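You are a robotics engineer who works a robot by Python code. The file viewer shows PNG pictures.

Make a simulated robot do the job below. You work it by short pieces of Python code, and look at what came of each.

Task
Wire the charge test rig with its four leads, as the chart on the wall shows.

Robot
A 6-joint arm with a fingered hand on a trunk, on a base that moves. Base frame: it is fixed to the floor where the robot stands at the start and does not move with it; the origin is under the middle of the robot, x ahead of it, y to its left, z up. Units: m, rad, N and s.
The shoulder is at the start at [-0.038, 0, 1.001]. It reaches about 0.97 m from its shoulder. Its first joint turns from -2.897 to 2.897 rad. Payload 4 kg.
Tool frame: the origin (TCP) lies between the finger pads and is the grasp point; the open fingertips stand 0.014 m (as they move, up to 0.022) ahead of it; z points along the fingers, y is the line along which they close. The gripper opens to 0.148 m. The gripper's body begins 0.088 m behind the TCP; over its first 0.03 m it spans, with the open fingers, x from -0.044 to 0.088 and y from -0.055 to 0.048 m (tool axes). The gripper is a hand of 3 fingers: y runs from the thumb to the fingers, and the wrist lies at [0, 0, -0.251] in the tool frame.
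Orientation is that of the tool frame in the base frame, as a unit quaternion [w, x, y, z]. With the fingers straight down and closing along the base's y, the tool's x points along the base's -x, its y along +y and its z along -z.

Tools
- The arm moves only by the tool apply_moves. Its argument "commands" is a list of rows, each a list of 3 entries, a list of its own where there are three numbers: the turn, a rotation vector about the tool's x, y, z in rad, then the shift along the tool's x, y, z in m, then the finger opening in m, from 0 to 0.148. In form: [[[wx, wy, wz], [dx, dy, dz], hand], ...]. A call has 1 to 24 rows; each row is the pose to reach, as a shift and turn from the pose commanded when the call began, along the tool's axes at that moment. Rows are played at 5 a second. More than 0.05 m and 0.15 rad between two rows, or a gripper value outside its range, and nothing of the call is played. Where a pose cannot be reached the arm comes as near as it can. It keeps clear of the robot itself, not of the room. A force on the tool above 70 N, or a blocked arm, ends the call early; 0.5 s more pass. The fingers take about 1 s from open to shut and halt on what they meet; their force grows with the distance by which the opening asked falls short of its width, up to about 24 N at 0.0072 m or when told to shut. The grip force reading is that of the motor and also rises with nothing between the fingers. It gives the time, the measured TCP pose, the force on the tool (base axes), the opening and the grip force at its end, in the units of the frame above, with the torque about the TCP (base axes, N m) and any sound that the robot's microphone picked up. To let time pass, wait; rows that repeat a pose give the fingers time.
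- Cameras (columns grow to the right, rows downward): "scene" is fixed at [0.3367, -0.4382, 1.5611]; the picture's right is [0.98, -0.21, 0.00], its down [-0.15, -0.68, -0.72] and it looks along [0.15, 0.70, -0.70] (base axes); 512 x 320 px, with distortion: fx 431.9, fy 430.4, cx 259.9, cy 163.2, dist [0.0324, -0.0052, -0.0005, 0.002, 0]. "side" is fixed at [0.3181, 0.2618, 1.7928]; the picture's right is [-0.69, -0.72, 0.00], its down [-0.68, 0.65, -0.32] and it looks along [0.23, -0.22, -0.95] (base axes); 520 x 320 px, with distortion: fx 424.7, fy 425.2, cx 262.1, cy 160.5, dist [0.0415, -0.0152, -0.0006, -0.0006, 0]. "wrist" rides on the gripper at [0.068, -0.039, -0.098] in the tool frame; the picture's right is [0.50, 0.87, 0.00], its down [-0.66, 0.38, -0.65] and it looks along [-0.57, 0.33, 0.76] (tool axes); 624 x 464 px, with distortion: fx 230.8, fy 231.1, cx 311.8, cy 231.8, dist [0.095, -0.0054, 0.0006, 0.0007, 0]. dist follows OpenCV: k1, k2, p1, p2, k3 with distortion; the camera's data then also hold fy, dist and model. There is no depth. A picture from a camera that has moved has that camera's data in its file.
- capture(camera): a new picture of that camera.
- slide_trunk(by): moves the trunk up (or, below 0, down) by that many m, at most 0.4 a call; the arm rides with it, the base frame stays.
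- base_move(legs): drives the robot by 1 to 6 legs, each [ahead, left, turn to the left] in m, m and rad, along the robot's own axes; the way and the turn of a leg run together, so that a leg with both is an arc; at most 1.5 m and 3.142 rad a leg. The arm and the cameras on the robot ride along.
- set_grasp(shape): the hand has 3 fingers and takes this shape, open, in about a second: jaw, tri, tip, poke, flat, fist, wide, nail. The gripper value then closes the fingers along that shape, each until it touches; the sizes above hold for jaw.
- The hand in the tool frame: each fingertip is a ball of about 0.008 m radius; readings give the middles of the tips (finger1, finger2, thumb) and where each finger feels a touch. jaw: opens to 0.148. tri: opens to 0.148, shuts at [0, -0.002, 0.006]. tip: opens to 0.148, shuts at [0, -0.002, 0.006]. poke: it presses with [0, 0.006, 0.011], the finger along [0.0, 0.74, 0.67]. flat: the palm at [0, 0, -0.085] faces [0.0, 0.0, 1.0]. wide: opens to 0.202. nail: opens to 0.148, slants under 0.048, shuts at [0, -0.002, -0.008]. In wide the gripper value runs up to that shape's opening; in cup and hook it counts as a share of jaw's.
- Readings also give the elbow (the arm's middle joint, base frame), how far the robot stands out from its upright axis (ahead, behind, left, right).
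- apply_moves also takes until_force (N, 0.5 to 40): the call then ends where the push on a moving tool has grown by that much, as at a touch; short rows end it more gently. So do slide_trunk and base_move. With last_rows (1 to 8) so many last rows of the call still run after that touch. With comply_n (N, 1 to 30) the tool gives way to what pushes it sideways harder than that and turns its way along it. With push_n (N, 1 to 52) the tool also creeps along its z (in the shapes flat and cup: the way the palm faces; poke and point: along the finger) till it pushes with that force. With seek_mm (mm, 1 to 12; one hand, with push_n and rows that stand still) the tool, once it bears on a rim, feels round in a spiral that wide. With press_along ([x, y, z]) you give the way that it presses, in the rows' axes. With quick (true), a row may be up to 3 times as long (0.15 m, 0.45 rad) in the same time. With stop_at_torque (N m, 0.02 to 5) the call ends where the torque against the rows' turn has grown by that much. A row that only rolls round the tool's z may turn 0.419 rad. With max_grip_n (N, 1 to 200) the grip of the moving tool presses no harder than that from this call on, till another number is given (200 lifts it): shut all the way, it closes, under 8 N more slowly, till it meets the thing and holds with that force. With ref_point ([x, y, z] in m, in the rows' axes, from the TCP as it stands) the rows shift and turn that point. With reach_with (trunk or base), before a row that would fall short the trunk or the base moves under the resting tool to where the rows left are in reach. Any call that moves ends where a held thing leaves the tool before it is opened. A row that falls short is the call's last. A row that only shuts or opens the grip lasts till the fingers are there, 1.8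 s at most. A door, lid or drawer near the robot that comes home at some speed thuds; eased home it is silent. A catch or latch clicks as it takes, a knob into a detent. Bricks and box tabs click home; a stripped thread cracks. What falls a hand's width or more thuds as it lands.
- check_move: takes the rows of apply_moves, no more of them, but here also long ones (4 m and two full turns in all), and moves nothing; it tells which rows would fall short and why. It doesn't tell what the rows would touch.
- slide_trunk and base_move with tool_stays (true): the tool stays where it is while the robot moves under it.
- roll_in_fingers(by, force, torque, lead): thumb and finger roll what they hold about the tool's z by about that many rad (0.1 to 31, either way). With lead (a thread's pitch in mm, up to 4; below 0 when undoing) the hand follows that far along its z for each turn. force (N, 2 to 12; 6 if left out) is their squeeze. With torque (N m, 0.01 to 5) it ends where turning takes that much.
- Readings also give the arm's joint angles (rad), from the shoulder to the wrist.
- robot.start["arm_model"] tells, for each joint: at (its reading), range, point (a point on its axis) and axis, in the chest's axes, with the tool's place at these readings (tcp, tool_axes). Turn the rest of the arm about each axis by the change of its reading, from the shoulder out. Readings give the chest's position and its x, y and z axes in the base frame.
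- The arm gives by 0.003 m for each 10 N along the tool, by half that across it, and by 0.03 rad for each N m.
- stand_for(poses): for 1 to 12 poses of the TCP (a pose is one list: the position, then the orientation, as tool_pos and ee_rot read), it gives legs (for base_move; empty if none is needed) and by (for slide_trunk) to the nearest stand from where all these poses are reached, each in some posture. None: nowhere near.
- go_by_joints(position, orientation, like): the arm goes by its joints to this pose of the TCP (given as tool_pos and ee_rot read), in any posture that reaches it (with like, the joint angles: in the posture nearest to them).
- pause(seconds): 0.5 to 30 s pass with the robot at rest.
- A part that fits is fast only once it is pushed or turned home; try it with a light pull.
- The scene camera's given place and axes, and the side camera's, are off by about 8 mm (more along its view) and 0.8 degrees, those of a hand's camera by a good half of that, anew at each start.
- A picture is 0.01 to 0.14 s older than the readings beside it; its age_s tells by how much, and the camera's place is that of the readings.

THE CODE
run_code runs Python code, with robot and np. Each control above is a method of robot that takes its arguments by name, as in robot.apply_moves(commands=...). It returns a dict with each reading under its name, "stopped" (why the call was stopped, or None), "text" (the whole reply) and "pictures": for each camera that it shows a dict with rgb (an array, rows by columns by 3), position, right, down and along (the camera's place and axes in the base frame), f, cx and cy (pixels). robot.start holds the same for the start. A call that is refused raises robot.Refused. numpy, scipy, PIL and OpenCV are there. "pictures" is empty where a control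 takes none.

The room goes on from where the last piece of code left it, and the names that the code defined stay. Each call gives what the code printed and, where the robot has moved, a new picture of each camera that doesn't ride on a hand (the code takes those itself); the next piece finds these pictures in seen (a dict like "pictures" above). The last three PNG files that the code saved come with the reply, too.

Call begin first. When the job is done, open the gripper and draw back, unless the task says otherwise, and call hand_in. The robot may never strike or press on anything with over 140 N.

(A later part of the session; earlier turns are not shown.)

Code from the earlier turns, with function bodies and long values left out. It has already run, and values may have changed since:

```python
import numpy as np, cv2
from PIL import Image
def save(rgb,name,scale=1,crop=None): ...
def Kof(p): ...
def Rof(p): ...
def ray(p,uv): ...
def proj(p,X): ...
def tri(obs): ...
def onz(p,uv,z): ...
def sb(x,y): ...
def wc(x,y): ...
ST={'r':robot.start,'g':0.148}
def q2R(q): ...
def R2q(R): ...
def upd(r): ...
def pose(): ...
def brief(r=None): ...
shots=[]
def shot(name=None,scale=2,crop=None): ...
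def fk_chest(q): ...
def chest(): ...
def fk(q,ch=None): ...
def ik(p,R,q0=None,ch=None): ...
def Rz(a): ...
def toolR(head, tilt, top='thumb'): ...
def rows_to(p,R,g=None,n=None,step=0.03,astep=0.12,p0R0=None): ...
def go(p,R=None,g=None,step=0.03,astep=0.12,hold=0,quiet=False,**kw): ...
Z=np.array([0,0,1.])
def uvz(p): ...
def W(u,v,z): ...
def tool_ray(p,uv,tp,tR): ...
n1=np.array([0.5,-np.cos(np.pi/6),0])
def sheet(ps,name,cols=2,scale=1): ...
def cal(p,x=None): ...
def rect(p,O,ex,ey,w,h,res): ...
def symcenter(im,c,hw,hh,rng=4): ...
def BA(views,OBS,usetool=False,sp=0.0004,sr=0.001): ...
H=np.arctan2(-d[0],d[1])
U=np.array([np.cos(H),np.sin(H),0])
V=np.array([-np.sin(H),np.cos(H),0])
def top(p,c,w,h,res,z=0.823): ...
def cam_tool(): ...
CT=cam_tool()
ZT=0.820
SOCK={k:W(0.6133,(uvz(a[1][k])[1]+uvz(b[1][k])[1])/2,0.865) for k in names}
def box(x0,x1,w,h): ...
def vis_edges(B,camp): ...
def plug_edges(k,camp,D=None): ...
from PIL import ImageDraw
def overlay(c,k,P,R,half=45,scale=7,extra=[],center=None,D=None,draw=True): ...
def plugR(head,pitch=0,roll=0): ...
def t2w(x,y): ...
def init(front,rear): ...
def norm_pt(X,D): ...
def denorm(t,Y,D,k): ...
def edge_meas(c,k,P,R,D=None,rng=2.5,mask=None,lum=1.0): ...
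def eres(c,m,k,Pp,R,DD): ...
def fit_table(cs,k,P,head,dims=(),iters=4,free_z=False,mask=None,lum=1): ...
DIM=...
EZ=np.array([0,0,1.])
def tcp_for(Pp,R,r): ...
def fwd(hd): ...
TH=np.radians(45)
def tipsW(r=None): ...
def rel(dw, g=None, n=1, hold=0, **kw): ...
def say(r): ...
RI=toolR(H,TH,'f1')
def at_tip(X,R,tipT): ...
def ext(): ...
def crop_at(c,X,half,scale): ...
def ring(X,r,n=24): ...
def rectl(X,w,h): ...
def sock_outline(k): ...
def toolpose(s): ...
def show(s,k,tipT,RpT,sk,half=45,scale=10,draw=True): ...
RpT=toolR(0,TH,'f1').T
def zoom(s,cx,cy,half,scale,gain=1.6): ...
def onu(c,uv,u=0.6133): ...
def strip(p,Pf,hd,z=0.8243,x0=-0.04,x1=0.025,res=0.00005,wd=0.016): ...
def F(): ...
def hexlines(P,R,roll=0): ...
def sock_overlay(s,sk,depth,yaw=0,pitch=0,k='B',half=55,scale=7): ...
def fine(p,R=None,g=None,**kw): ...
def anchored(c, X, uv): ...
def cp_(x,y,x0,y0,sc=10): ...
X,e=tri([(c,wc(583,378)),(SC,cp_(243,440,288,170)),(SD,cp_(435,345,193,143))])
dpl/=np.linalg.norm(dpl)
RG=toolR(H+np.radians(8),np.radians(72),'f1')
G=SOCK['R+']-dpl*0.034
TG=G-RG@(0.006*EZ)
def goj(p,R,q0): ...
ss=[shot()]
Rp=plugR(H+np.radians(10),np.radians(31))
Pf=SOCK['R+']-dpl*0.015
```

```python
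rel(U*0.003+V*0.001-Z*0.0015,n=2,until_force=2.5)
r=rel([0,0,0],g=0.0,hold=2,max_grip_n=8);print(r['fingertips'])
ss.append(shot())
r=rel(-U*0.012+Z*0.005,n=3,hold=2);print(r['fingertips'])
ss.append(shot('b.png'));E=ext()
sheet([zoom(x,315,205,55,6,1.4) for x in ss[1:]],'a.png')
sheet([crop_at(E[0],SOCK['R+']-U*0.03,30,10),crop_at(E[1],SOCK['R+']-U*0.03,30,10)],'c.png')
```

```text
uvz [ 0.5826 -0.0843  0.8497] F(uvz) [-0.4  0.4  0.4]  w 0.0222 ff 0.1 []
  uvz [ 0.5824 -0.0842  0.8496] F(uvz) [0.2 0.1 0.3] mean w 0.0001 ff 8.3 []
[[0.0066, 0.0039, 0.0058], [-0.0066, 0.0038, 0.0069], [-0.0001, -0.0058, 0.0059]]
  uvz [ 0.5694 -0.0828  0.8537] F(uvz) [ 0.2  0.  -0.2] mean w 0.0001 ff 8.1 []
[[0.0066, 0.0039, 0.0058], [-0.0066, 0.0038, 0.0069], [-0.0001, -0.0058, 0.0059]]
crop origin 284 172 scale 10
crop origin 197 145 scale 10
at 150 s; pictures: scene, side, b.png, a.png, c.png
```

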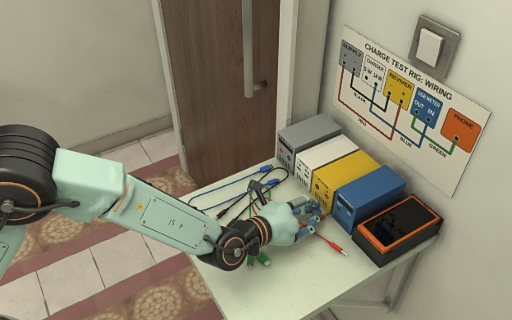

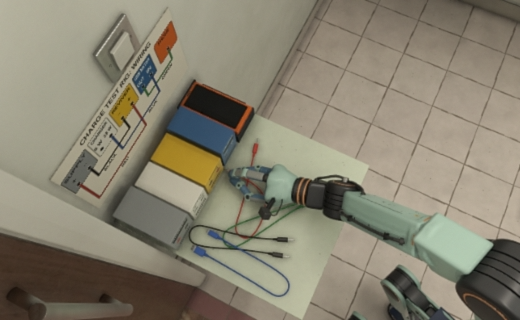

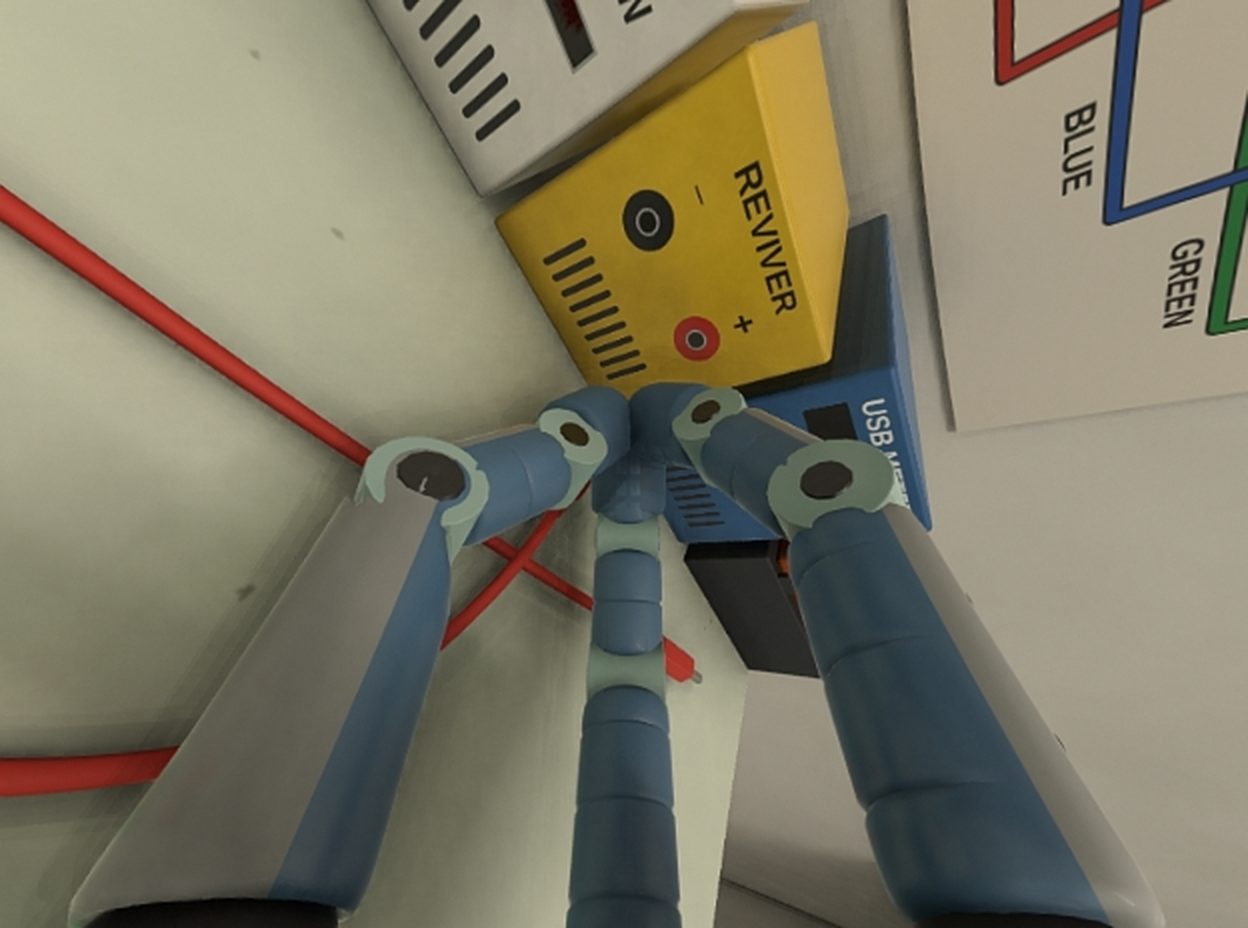

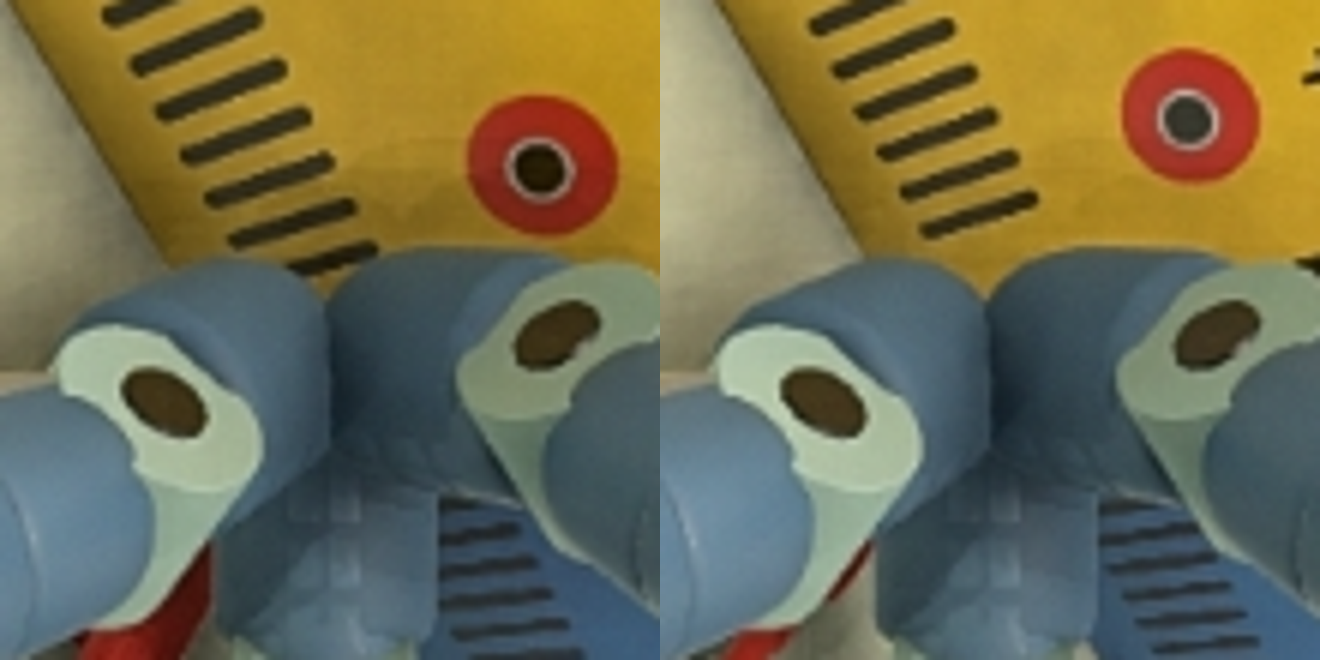

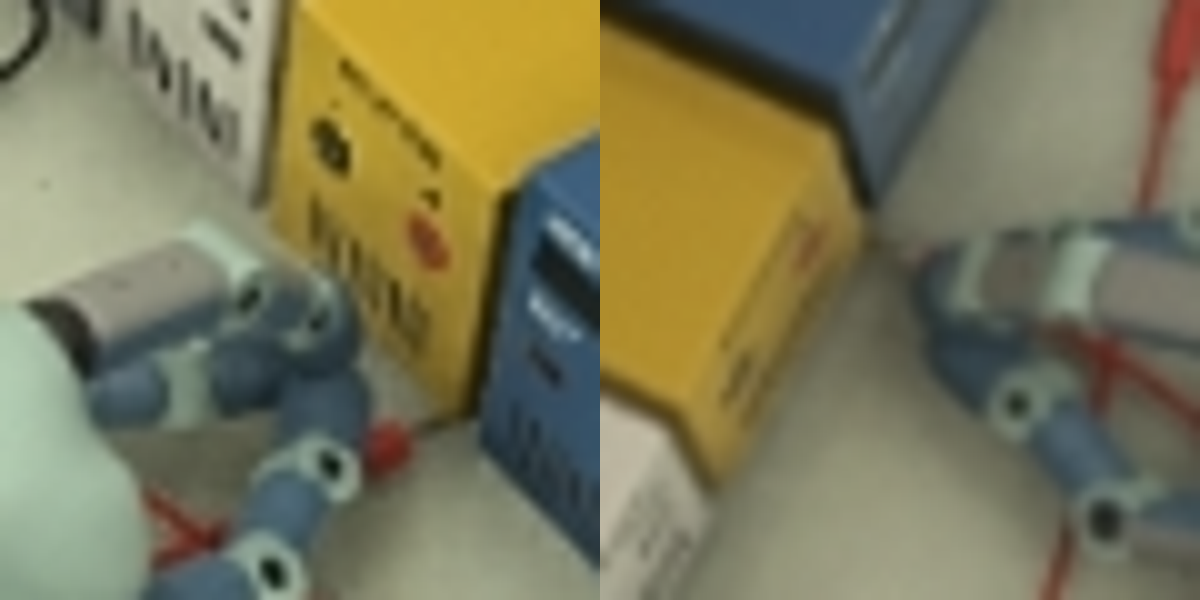

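```python
go(W(0.55,-0.07,0.90),g=0.022,step=0.015)
go(W(0.52,-0.02,0.93),toolR(H,np.radians(72),'f1'))
goj(W(0.52,-0.02,0.93),toolR(H,np.radians(40),'f1'),[0,.0,0,1.7,0,.4,1.0])
go(W(0.55,-0.10,0.88),RI,g=0.03)
sA=shot('a.png')
go(W(0.545,-0.085,0.865),RI)
sB=shot()
sheet([top(p,(0.56,-0.09),600,600,0.0002,z=0.825) for p in (sA,sB)],'b.png')
```

```text
at [0.5411 0.1197 0.9008] err mm [-0.2968  0.1612  0.8   ] rot err [0. 0. 0.] F [0.2, 0.0, -0.4] w 0.0219 J [-0.023, 0.134, 0.0, 1.974, -0.838, -0.6, 1.625] stop None
  at [0.4981 0.1558 0.9316] err mm [ 1.8048 -0.6962  1.6   ] rot err [ 0.0027 -0.0006 -0.0005] F [-1.1, -0.3, 0.0] w 0.0219 J [-0.216, -0.019, 0.0, 2.115, -0.257, -0.459, 1.189] stop None
  ik [-0.26  0.02  0.    1.69  0.02  0.5   0.92] 0.0
  uvz [ 0.5198 -0.0207  0.9291] F(uvz) [-0.5  0.4 -0.3]  w 0.0218 ff 0.1 []
  J [-0.262, 0.026, 0.0, 1.684, 0.012, 0.496, 0.925]
  at [0.5514 0.0935 0.8809] err mm [-0.1117  2.2046  0.9   ] rot err [0.0025 0.0019 0.0049] F [0.2, 0.3, 0.6] w 0.0296 J [-0.072, 0.154, 0.0, 1.681, 0.567, 0.353, 0.297] stop None
  at [0.5412 0.1021 0.8646] err mm [-0.547  -1.6313 -0.4   ] rot err [ 0.0039 -0.0001 -0.0065] F [-0.9, 0.7, 0.1] w 0.0296 J [-0.099, 0.147, 0.0, 1.744, 0.581, 0.284, 0.297] stop None
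at 156 s; pictures: scene, side, a.png, b.png
```

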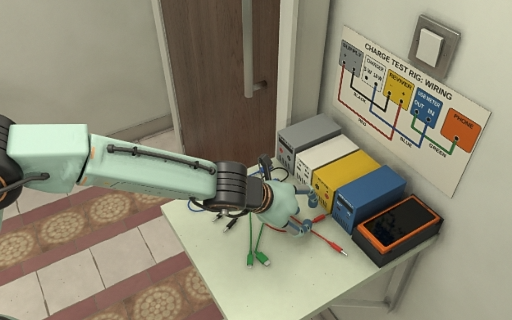

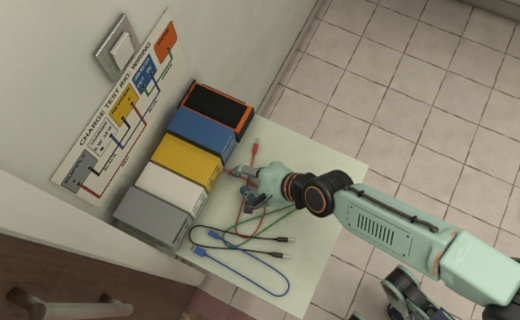

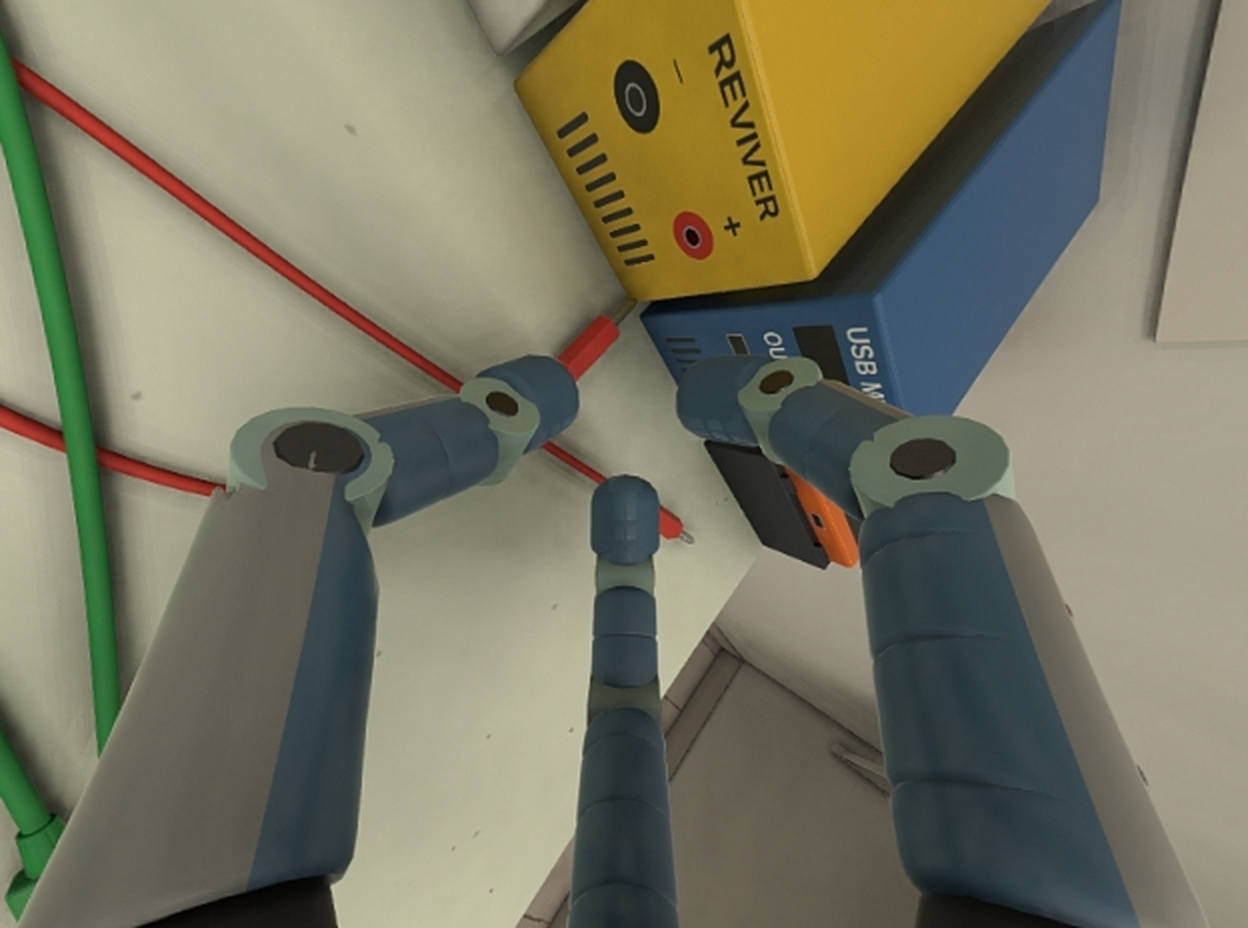

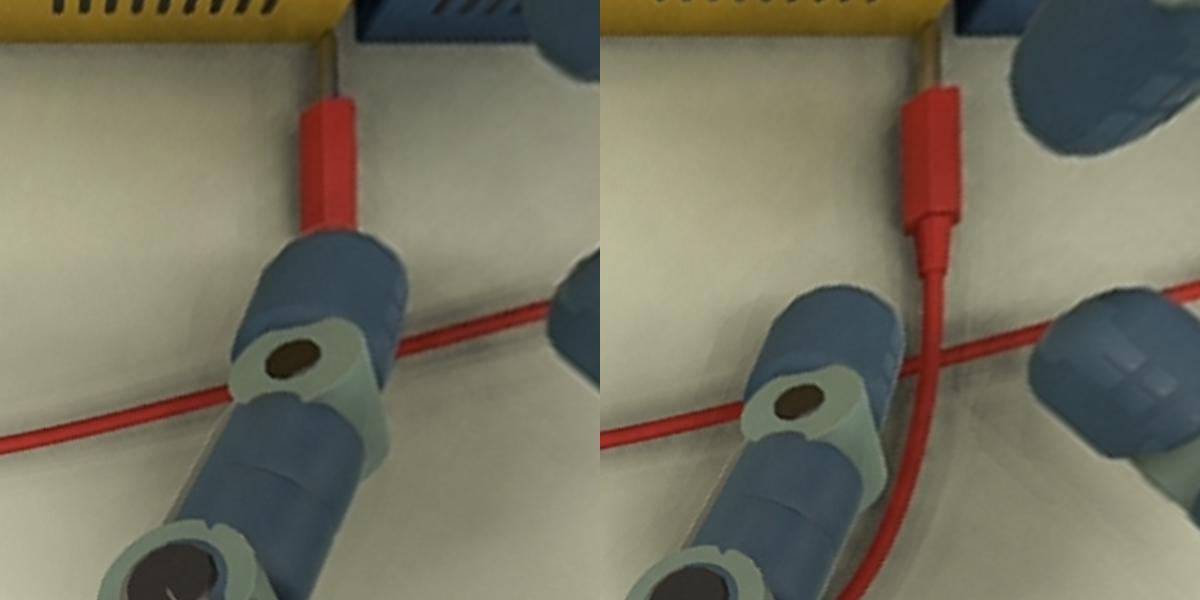

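```python
def shot(name=None,scale=2,crop=None,wait=True):
    if wait: upd(robot.pause(seconds=0.5))
    p=robot.capture(camera='wrist')['pictures']['wrist']
    p['tp'],p['tR']=pose(); p['tips']=np.array(ST['r']['fingertips'])
    shots.append(p)
    if name: save(p['rgb'],name,scale,crop)
    return p
def topv(s,Pf,hd,z,back=0.012,res=0.0001,n=700,k=None):
    # top view in the plug's frame (forward is up), with 5 mm ticks and the model outline
    c=toolpose(s)[0];f=fwd(hd);l=np.cross(Z,f);O=np.array([Pf[0],Pf[1],z])-f*back
    im=Image.fromarray(rect(c,O,-l,-f,n,n,res));d=ImageDraw.Draw(im)
    px=lambda x,y:((n-1)/2-y/res,(n-1)/2-(x+back)/res)
    for t in np.arange(-0.05,0.0301,0.005):
        a_=px(t,0);d.line([a_[0]-4,a_[1],a_[0]+4,a_[1]],fill=(0,255,255));a_=px(0,t);d.line([a_[0],a_[1]-4,a_[0],a_[1]+4],fill=(0,255,255))
    if k:
        D=DIM[k]
        for x0,x1,w_ in [(-D['L'],0,D['w']),(0,D['ml'],D['mw'])]: d.line([px(x0,w_/2),px(x1,w_/2),px(x1,-w_/2),px(x0,-w_/2),px(x0,w_/2)],fill=(255,255,0))
    return np.array(im)
def descend(k,Pf,hd,th,back,g,rfin):
    R=toolR(hd,th,'f1');pin=Pf-fwd(hd)*back;pin[2]=ZT+0.0105
    T=tcp_for(pin,R,rfin)
    go(T+Z*0.02,R,g=g,step=0.02,quiet=True);go(T+Z*0.006,R,step=0.007,quiet=True,until_force=3.0)
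    go(T-Z*0.004,R,step=0.001,until_force=2.0,quiet=True);say(ST['r'])
    s=shot();print('  tips in plug frame mm\n',((tipsW()-[Pf[0],Pf[1],ZT])@plugR(hd)*1000).round(1));return s
Pf=W(0.5995,-0.096,0.825);hd=H
s1=descend('B',Pf,hd,TH,0.020,0.014,0.010)
save(topv(s1,Pf,hd,0.825,k='B'),'a.png')
```

```text
! ['touch: [-, -, [-0.0051, -0.0153, 0.0154]]', "stopped in row 9: the force on the tool changed by as much as was asked; the commanded pose now lies on the row's line, as far along as the tool got"]
  uvz [ 0.579  -0.0946  0.8387] F(uvz) [0.5 1.3 1.9]  w 0.0143 ff 0.0 ['touch: [-, -, [-0.0051, -0.0153, 0.0154]]', "stopped in row 9: the force on the tool changed by as much as was asked; the commanded pose now lies on the row's line, as far along as the tool got"]
  tips in plug frame mm
 [[ -5.3   1.   25. ]
 [-22.6 -12.3  10.5]
 [-21.7  13.7   9.8]]
at 160 s; pictures: scene, side, a.png
```

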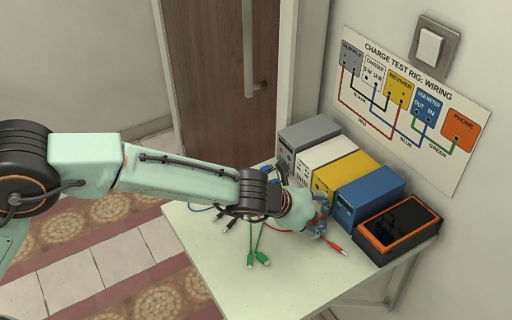

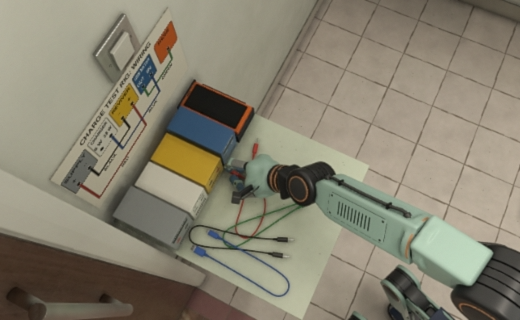

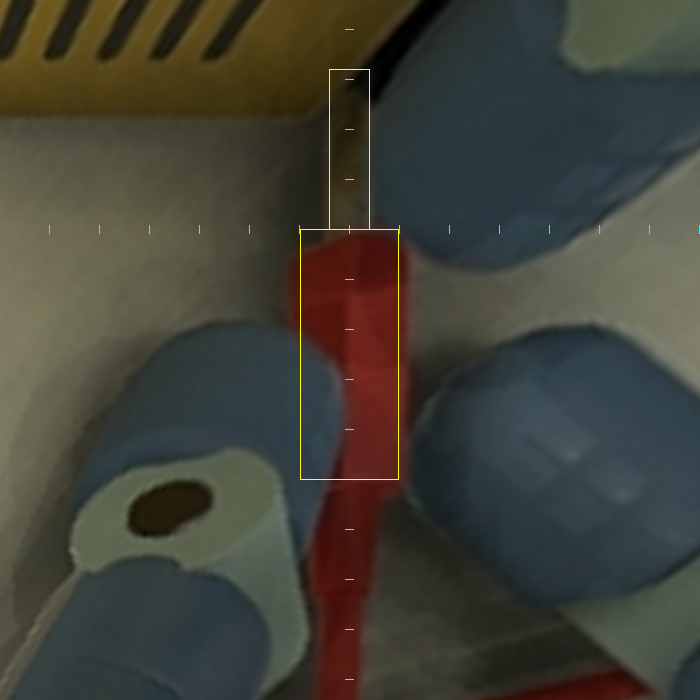

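```python
rel(-V*0.0005)
r=rel(-Z*0.0012,g=0.0,hold=3,max_grip_n=8);print(r['fingertips'])
s2=shot();print(((tipsW()-[Pf[0],Pf[1],ZT])@plugR(hd)*1000).round(1))
r=rel(Z*0.012-U*0.004,n=4,hold=1)
s3=shot();print(r['fingertips'])
sheet([zoom(x,312,212,45,8,1.7) for x in (s2,s3)],'a.png');save(topv(s2,Pf,hd,0.825,k='B'),'b.png')
```

```text
uvz [ 0.5792 -0.0946  0.8386] F(uvz) [ 1.  -1.6  1.5]  w 0.0168 ff 0.1 ['touch: [-, -, [-0.0054, -0.0169, 0.0143]]']
  uvz [ 0.579  -0.0963  0.8395] F(uvz) [-0.6  0.3  1.5] mean w 0.0033 ff 5.7 ['touch: [-, [-0.0062, 0.0021, 0.0069], [-0.0013, -0.0049, 0.0072]]']
[[0.0042, 0.0012, 0.004], [-0.0085, 0.0074, 0.0053], [0.0003, -0.0106, 0.0063]]
[[-13.4  -1.1  20.4]
 [-19.2 -10.7  12.3]
 [-19.6   9.1  11.7]]
  uvz [ 0.5745 -0.0976  0.85  ] F(uvz) [ 0.3 -0.7 -0.1]  w 0.0036 ff 3.9 ['touch: [-, -, [-0.0021, -0.0055, 0.0071]]']
[[0.0044, 0.0035, 0.0046], [-0.0088, 0.006, 0.0057], [0.0003, -0.0106, 0.0063]]
at 164 s; pictures: scene, side, a.png, b.png
```

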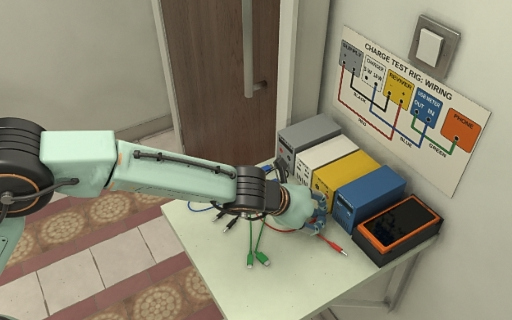

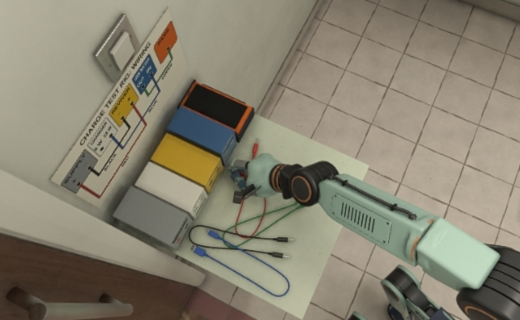

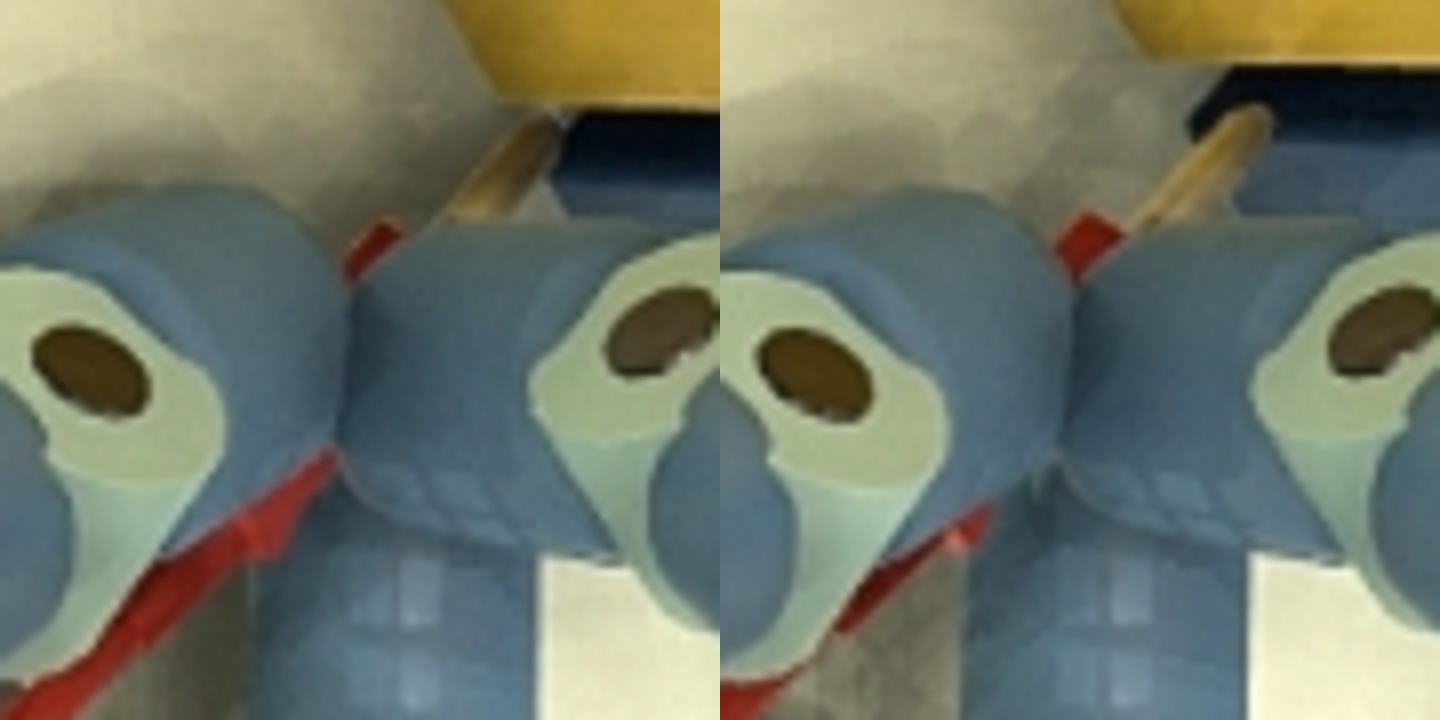

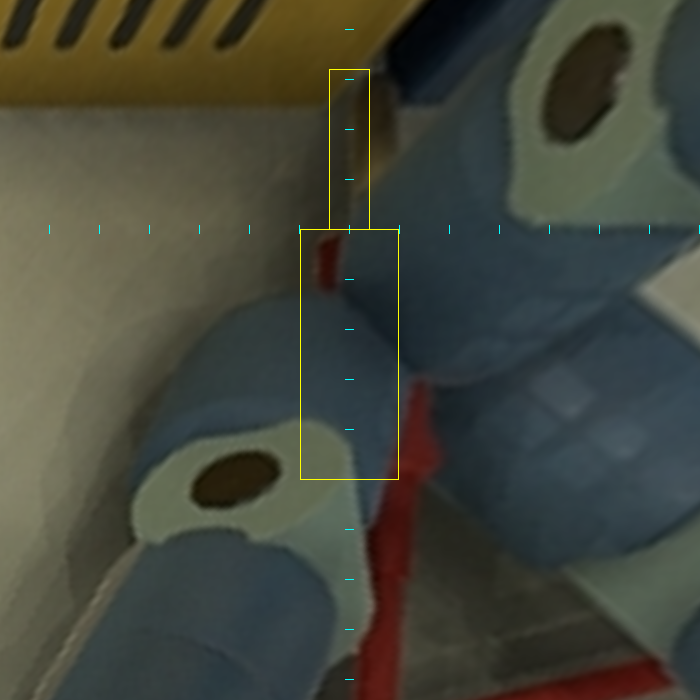

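```python
def zp(x,y,cx=312,cy=212,half=45,sc=8): return (cx-half+(x+.5)/sc-.5,cy-half+(y+.5)/sc-.5)
def on_n(uv,n):
    o,d=ray(CT,uv);return o+d*(n-o@n1)/(d@n1)
RT0=toolR(0,TH,'f1')   # tool -> (fwd,left,up)
for nm,tp_,rp_ in [('s2',(553,120),(148,645)),('s3',(545,108),(128,632))]:
  for n in (-0.001,0,0.001):
    a_=RT0@on_n(zp(*tp_),n);b_=RT0@on_n(zp(*rp_),n-0.0019)-[0,-0.0019,0.0012]
    d=a_-b_;print(nm,n,a_*1000,b_*1000,'len',np.linalg.norm(d)*1000,'pitch',np.degrees(np.arcsin(d[2]/np.linalg.norm(d))))
tipT=on_n(zp(545,108),0.0)
go(at_tip(SOCK['R+']-U*0.010,RI,tipT)-V*0.008-Z*0.012,RI,step=0.006,quiet=True)
go(at_tip(SOCK['R+']-U*0.006,RI,tipT),RI,step=0.005,quiet=True,until_force=2.0);say(ST['r'])
s4=shot();E=ext()
sheet([zoom(s4,312,212,45,8,1.7),show(s4,'B',tipT,RpT,'R+',45,8)],'a.png')
sheet([crop_at(E[0],SOCK['R+']-U*0.03,24,14),crop_at(E[1],SOCK['R+']-U*0.03,24,14)],'b.png')
```

```text
s2 -0.001 [ 34.4161  -1.     -13.8934] [-15.8226  -1.     -12.3888] len 50.26121545442756 pitch -1.7154737278472554
s2 0 [ 33.3149   0.     -12.3085] [-16.1504   0.     -10.8883] len 49.48572495745253 pitch -1.6445197764694894
s2 0.001 [ 32.2138   1.     -10.7235] [-16.4782   1.      -9.3878] len 48.71031276740906 pitch -1.5713066991169051
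s3 -0.001 [ 35.6851  -1.     -15.8702] [-15.6108  -1.     -15.2652] len 51.29947006560876 pitch -0.6757629754210785
s3 0 [ 34.5647   0.     -14.2552] [-15.9417   0.     -13.7222] len 50.50920289135672 pitch -0.6046337113553133
s3 0.001 [ 33.4442   1.     -12.6402] [-16.2727   1.     -12.1792] len 49.719016035038806 pitch -0.5312434091278315
  ! ['touch: [-, -, [-0.0009, -0.0041, 0.0071]]']
  uvz [ 0.573  -0.0781  0.8799] F(uvz) [-0.5  0.4  0.4]  w 0.0036 ff 1.5 []
tip uvz rel socket (mm) [-5.3305 -0.7021  1.057 ] axis [ 1.     -0.0031 -0.0004] left [0.0031 1.     0.0033]
crop origin 290 178 scale 14
crop origin 203 151 scale 14
at 167 s; pictures: scene, side, a.png, b.png
```

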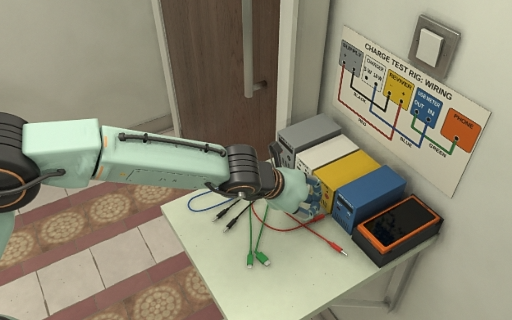

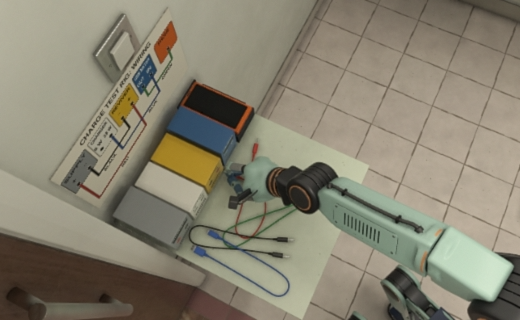

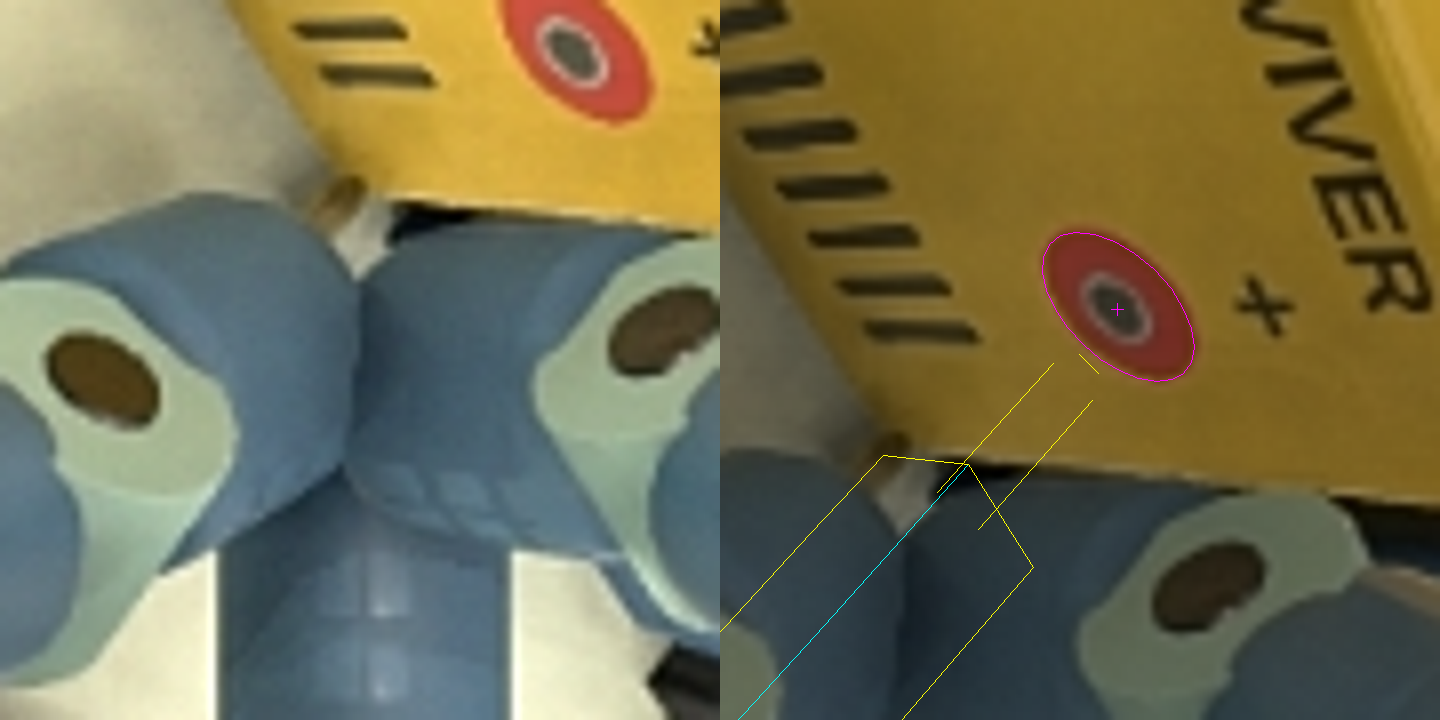

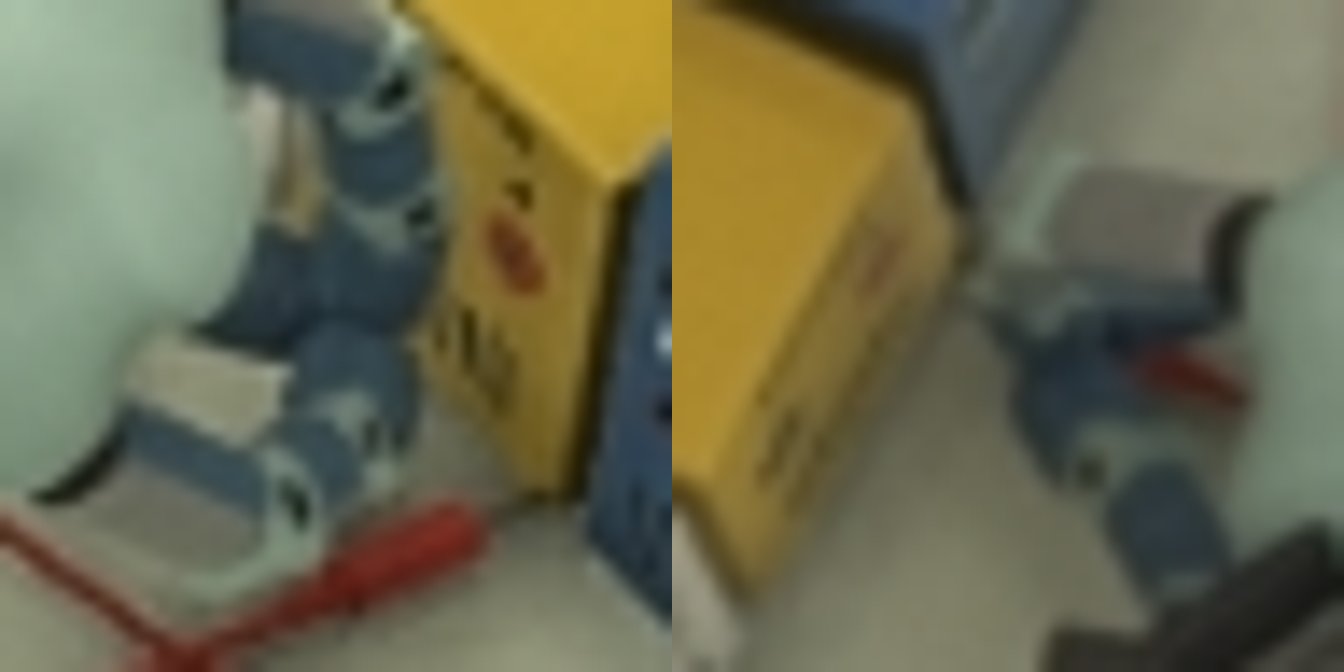

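```python
go(W(0.50,-0.12,0.92),RI,g=0.02,quiet=True)
go(W(0.46,-0.20,0.88),toolR(H,0,'f1'),quiet=True)
r=upd(robot.set_grasp(shape='nail'))
for th in [0,25]:
    R=toolR(H,np.radians(th),'f1')
    go(W(0.46,-0.20,0.86),R,g=0.016,hold=2,quiet=True)
    go(W(0.46,-0.20,0.836),R,step=0.008,until_force=2.5,quiet=True)
    if not ST['r']['stopped']: go(W(0.46,-0.20,0.812),R,step=0.0015,until_force=2.5,quiet=True)
    rel(-Z*0.0008,hold=3);print(ST['r']['fingertips'],uvz(tipsW()))
    s=shot();save(zoom(s,312,220,70,6,1.4),'n%d.png'%th)
go(W(0.46,-0.20,0.86),R,quiet=True)
```

```text
! ['touch: [-, [-0.0149, 0.0088, 0.0004], -]', "stopped in row 13: the force on the tool changed by as much as was asked; the commanded pose now lies on the row's line, as far along as the tool got"]
  uvz [ 0.4609 -0.1989  0.8189] F(uvz) [ 0.1 -0.1  2.3] mean w 0.0167 ff 0.0 ['touch: [[0.0142, 0.0079, -0.0002], [-0.0145, 0.0076, 0.0004], [-0.0002, -0.0158, 0.0002]]']
[[0.014, 0.0082, -0.0078], [-0.0139, 0.0089, -0.0079], [-0.0001, -0.0168, -0.0081]] [[ 0.4772 -0.1989  0.8267]
 [ 0.4534 -0.2136  0.8268]
 [ 0.4524 -0.1844  0.827 ]]
  ! ['touch: [-, -, [-0.0051, -0.0184, -0.0013]]', "stopped in row 10: the force on the tool changed by as much as was asked; the commanded pose now lies on the row's line, as far along as the tool got"]
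  uvz [ 0.4591 -0.1989  0.8243] F(uvz) [-0.2  0.2  2.4] mean w 0.0163 ff 0.1 ['touch: [-, -, [-0.0051, -0.0185, -0.001]]']
[[0.0143, 0.0074, -0.0081], [-0.0139, 0.0089, -0.0079], [-0.0001, -0.0168, -0.0081]] [[ 0.4702 -0.1981  0.8384]
 [ 0.4489 -0.2136  0.8283]
 [ 0.4479 -0.1845  0.828 ]]
at 186 s; pictures: scene, side, n0.png, n25.png
```

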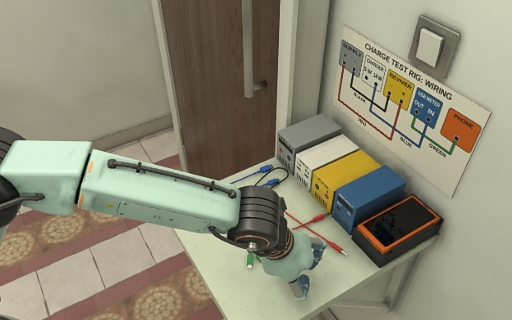

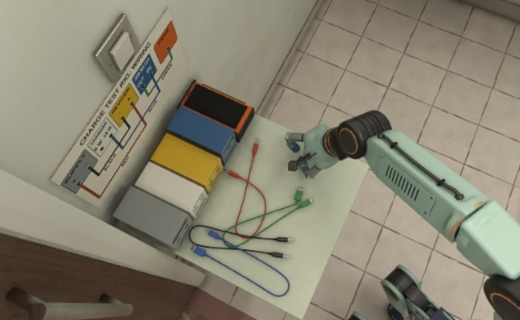

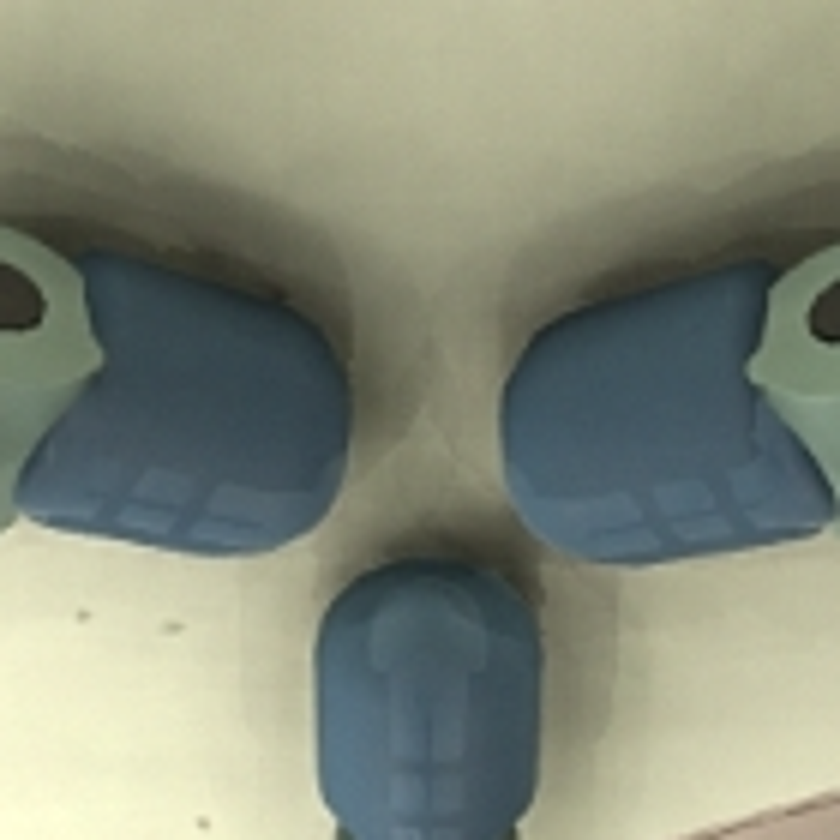

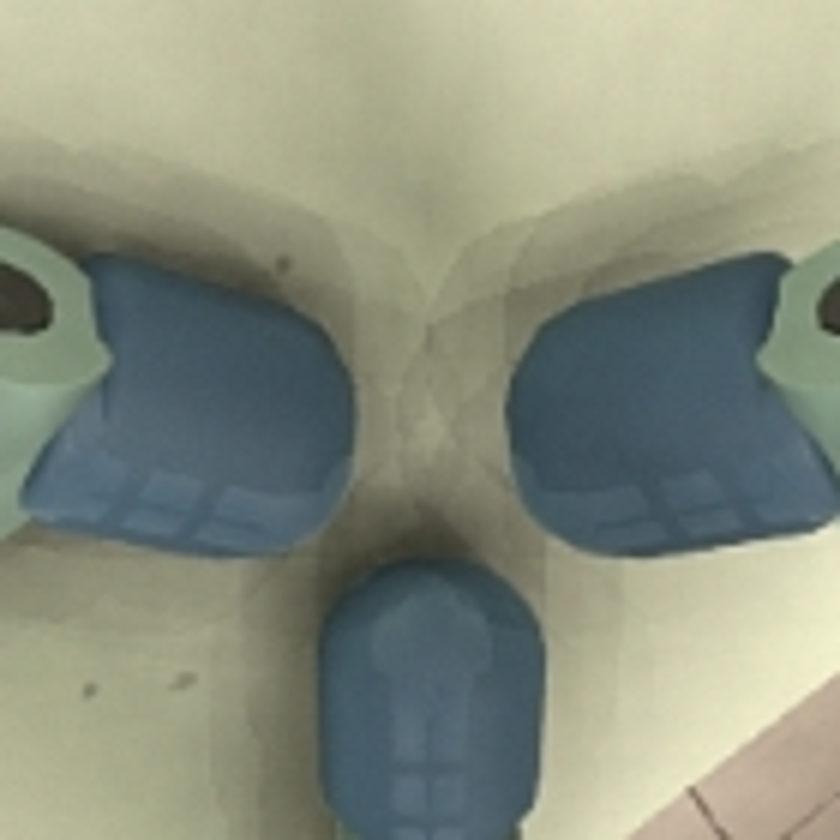

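```python
r=upd(robot.set_grasp(shape='tip'));ST['g']=0.148
def survey(name='a.png',pts=((0.44,0.0),(0.44,-0.13)),z=0.96):
    ims=[]
    for u,v in pts:
        go(W(u,v,z),toolR(H,np.radians(0),'f2'),g=0.148,quiet=True);s=shot();ims.append(s)
    return ims
def topmap(s,c=(0.47,-0.06),w=1000,h=850,res=0.0004,z=0.824):
    im=Image.fromarray(rect(toolpose(s)[0],W(c[0],c[1],z),-V,-U,w,h,res));d=ImageDraw.Draw(im)
    for u in np.arange(0.3,0.65,0.05):
        y=(h-1)/2-(u-c[0])/res;d.text((2,y-10),'%.2f'%u,fill=(255,0,255))
        for v in np.arange(-0.25,0.16,0.05):
            x=(w-1)/2-(v-c[1])/res;d.line([x-4,y,x+4,y],fill=(255,0,255));d.line([x,y-4,x,y+4],fill=(255,0,255));d.text((x+2,h-14),'%.2f'%v,fill=(255,0,255))
    topmap.f=lambda x,y,z=z:W(c[0]-(y-(h-1)/2)*res,c[1]-(x-(w-1)/2)*res,z)
    return np.array(im)
go(W(0.44,-0.15,0.96),toolR(H,0,'f1'),quiet=True)
go(W(0.39,-0.06,1.0),toolR(H,0,'f2'),quiet=True);sv=shot('b.png')
save(topmap(sv),'a.png')
```

```text
at 193 s; pictures: scene, side, b.png, a.png
```

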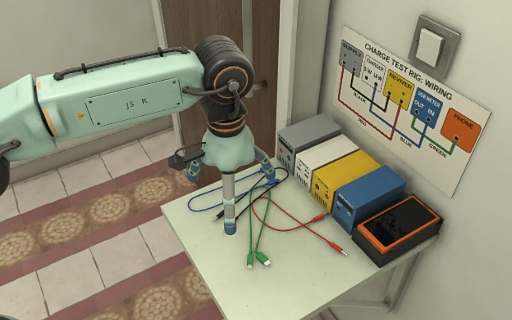

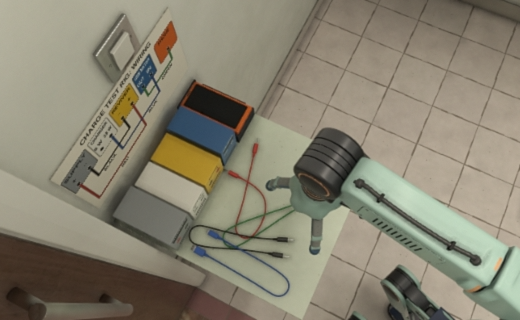

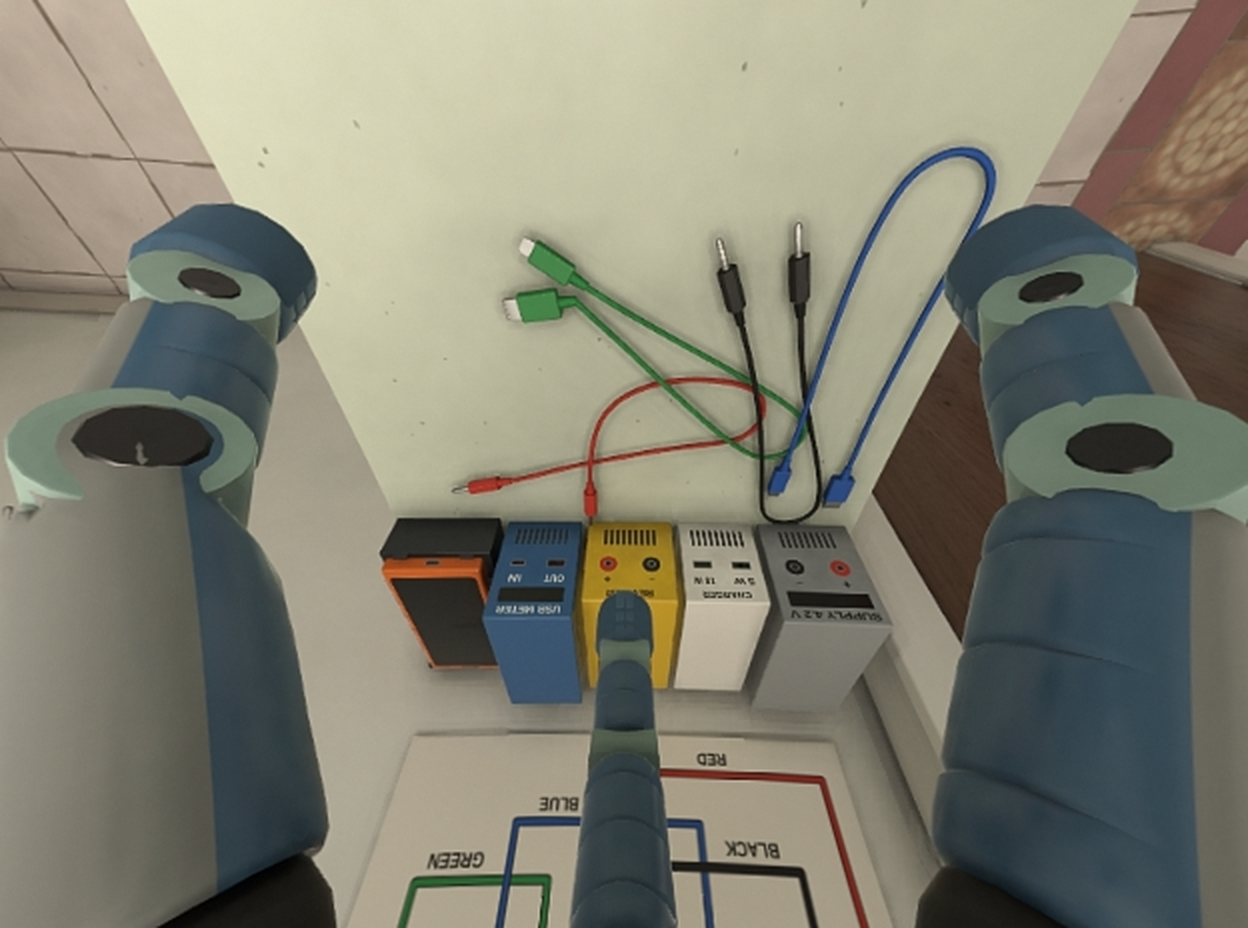

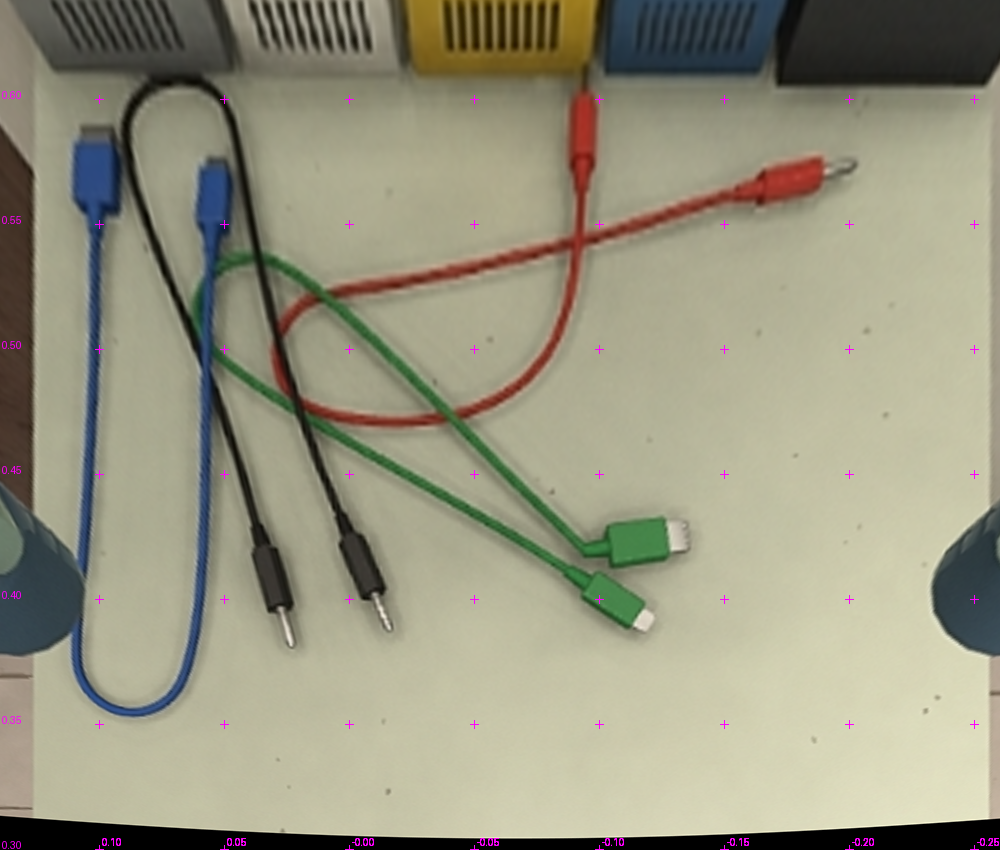

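```python
def drag(P0,P1,h,dturn=0,head=None,press=0.0008):
    head=H if head is None else head
    R0=toolR(head,0,'f1');a_=np.array([P0[0],P0[1],ZT+h+0.0155])
    go(a_+Z*0.05,R0,g=0.004,quiet=True);go(a_+Z*0.006,R0,step=0.02,quiet=True)
    go(a_-Z*0.004,R0,step=0.001,until_force=2.0,quiet=True);r=rel(-Z*press,hold=2)
    d=np.array(P1)-np.array(P0);d[2]=0;Rc=pose()[1]
    n=int(max(np.linalg.norm(d)/0.005,abs(dturn)/0.08))+1
    rows=[[list(map(float,Rc.T@Z*dturn*k/n)),list(map(float,Rc.T@d*k/n)),ST['g']] for k in range(1,n+1)]
    r=upd(robot.apply_moves(commands=rows));say(r)
    rel(Z*0.03,n=3)
drag(W(0.4235,-0.115,0),W(0.455,-0.135,0),0.0075,dturn=np.radians(15),head=H-np.radians(40))
go(W(0.43,-0.10,0.90),toolR(H-np.radians(60),TH,'f1'),g=0.04,quiet=True)
s=shot('b.png');save(topmap(s,(0.45,-0.13),800,700,0.00015),'a.png')
```

```text
! ["stopped in row 7: the force on the tool changed by as much as was asked; the commanded pose now lies on the row's line, as far along as the tool got"]
  uvz [ 0.4236 -0.1153  0.8423] F(uvz) [ 0.1 -0.1  1.8] mean w 0.0044 ff 0.1 ['touch: [[0.0057, 0.005, 0.0145], [-0.0067, 0.0052, 0.015], [0.0001, -0.0118, 0.015]]']
  uvz [ 0.4545 -0.1353  0.8419] F(uvz) [ 0.6 -0.5 -0.1]  w 0.0059 ff 0.1 []
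  uvz [ 0.4549 -0.1349  0.8726] F(uvz) [ 0.2 -0.1  0.2]  w 0.0059 ff 0.0 []
at 208 s; pictures: scene, side, b.png, a.png
```

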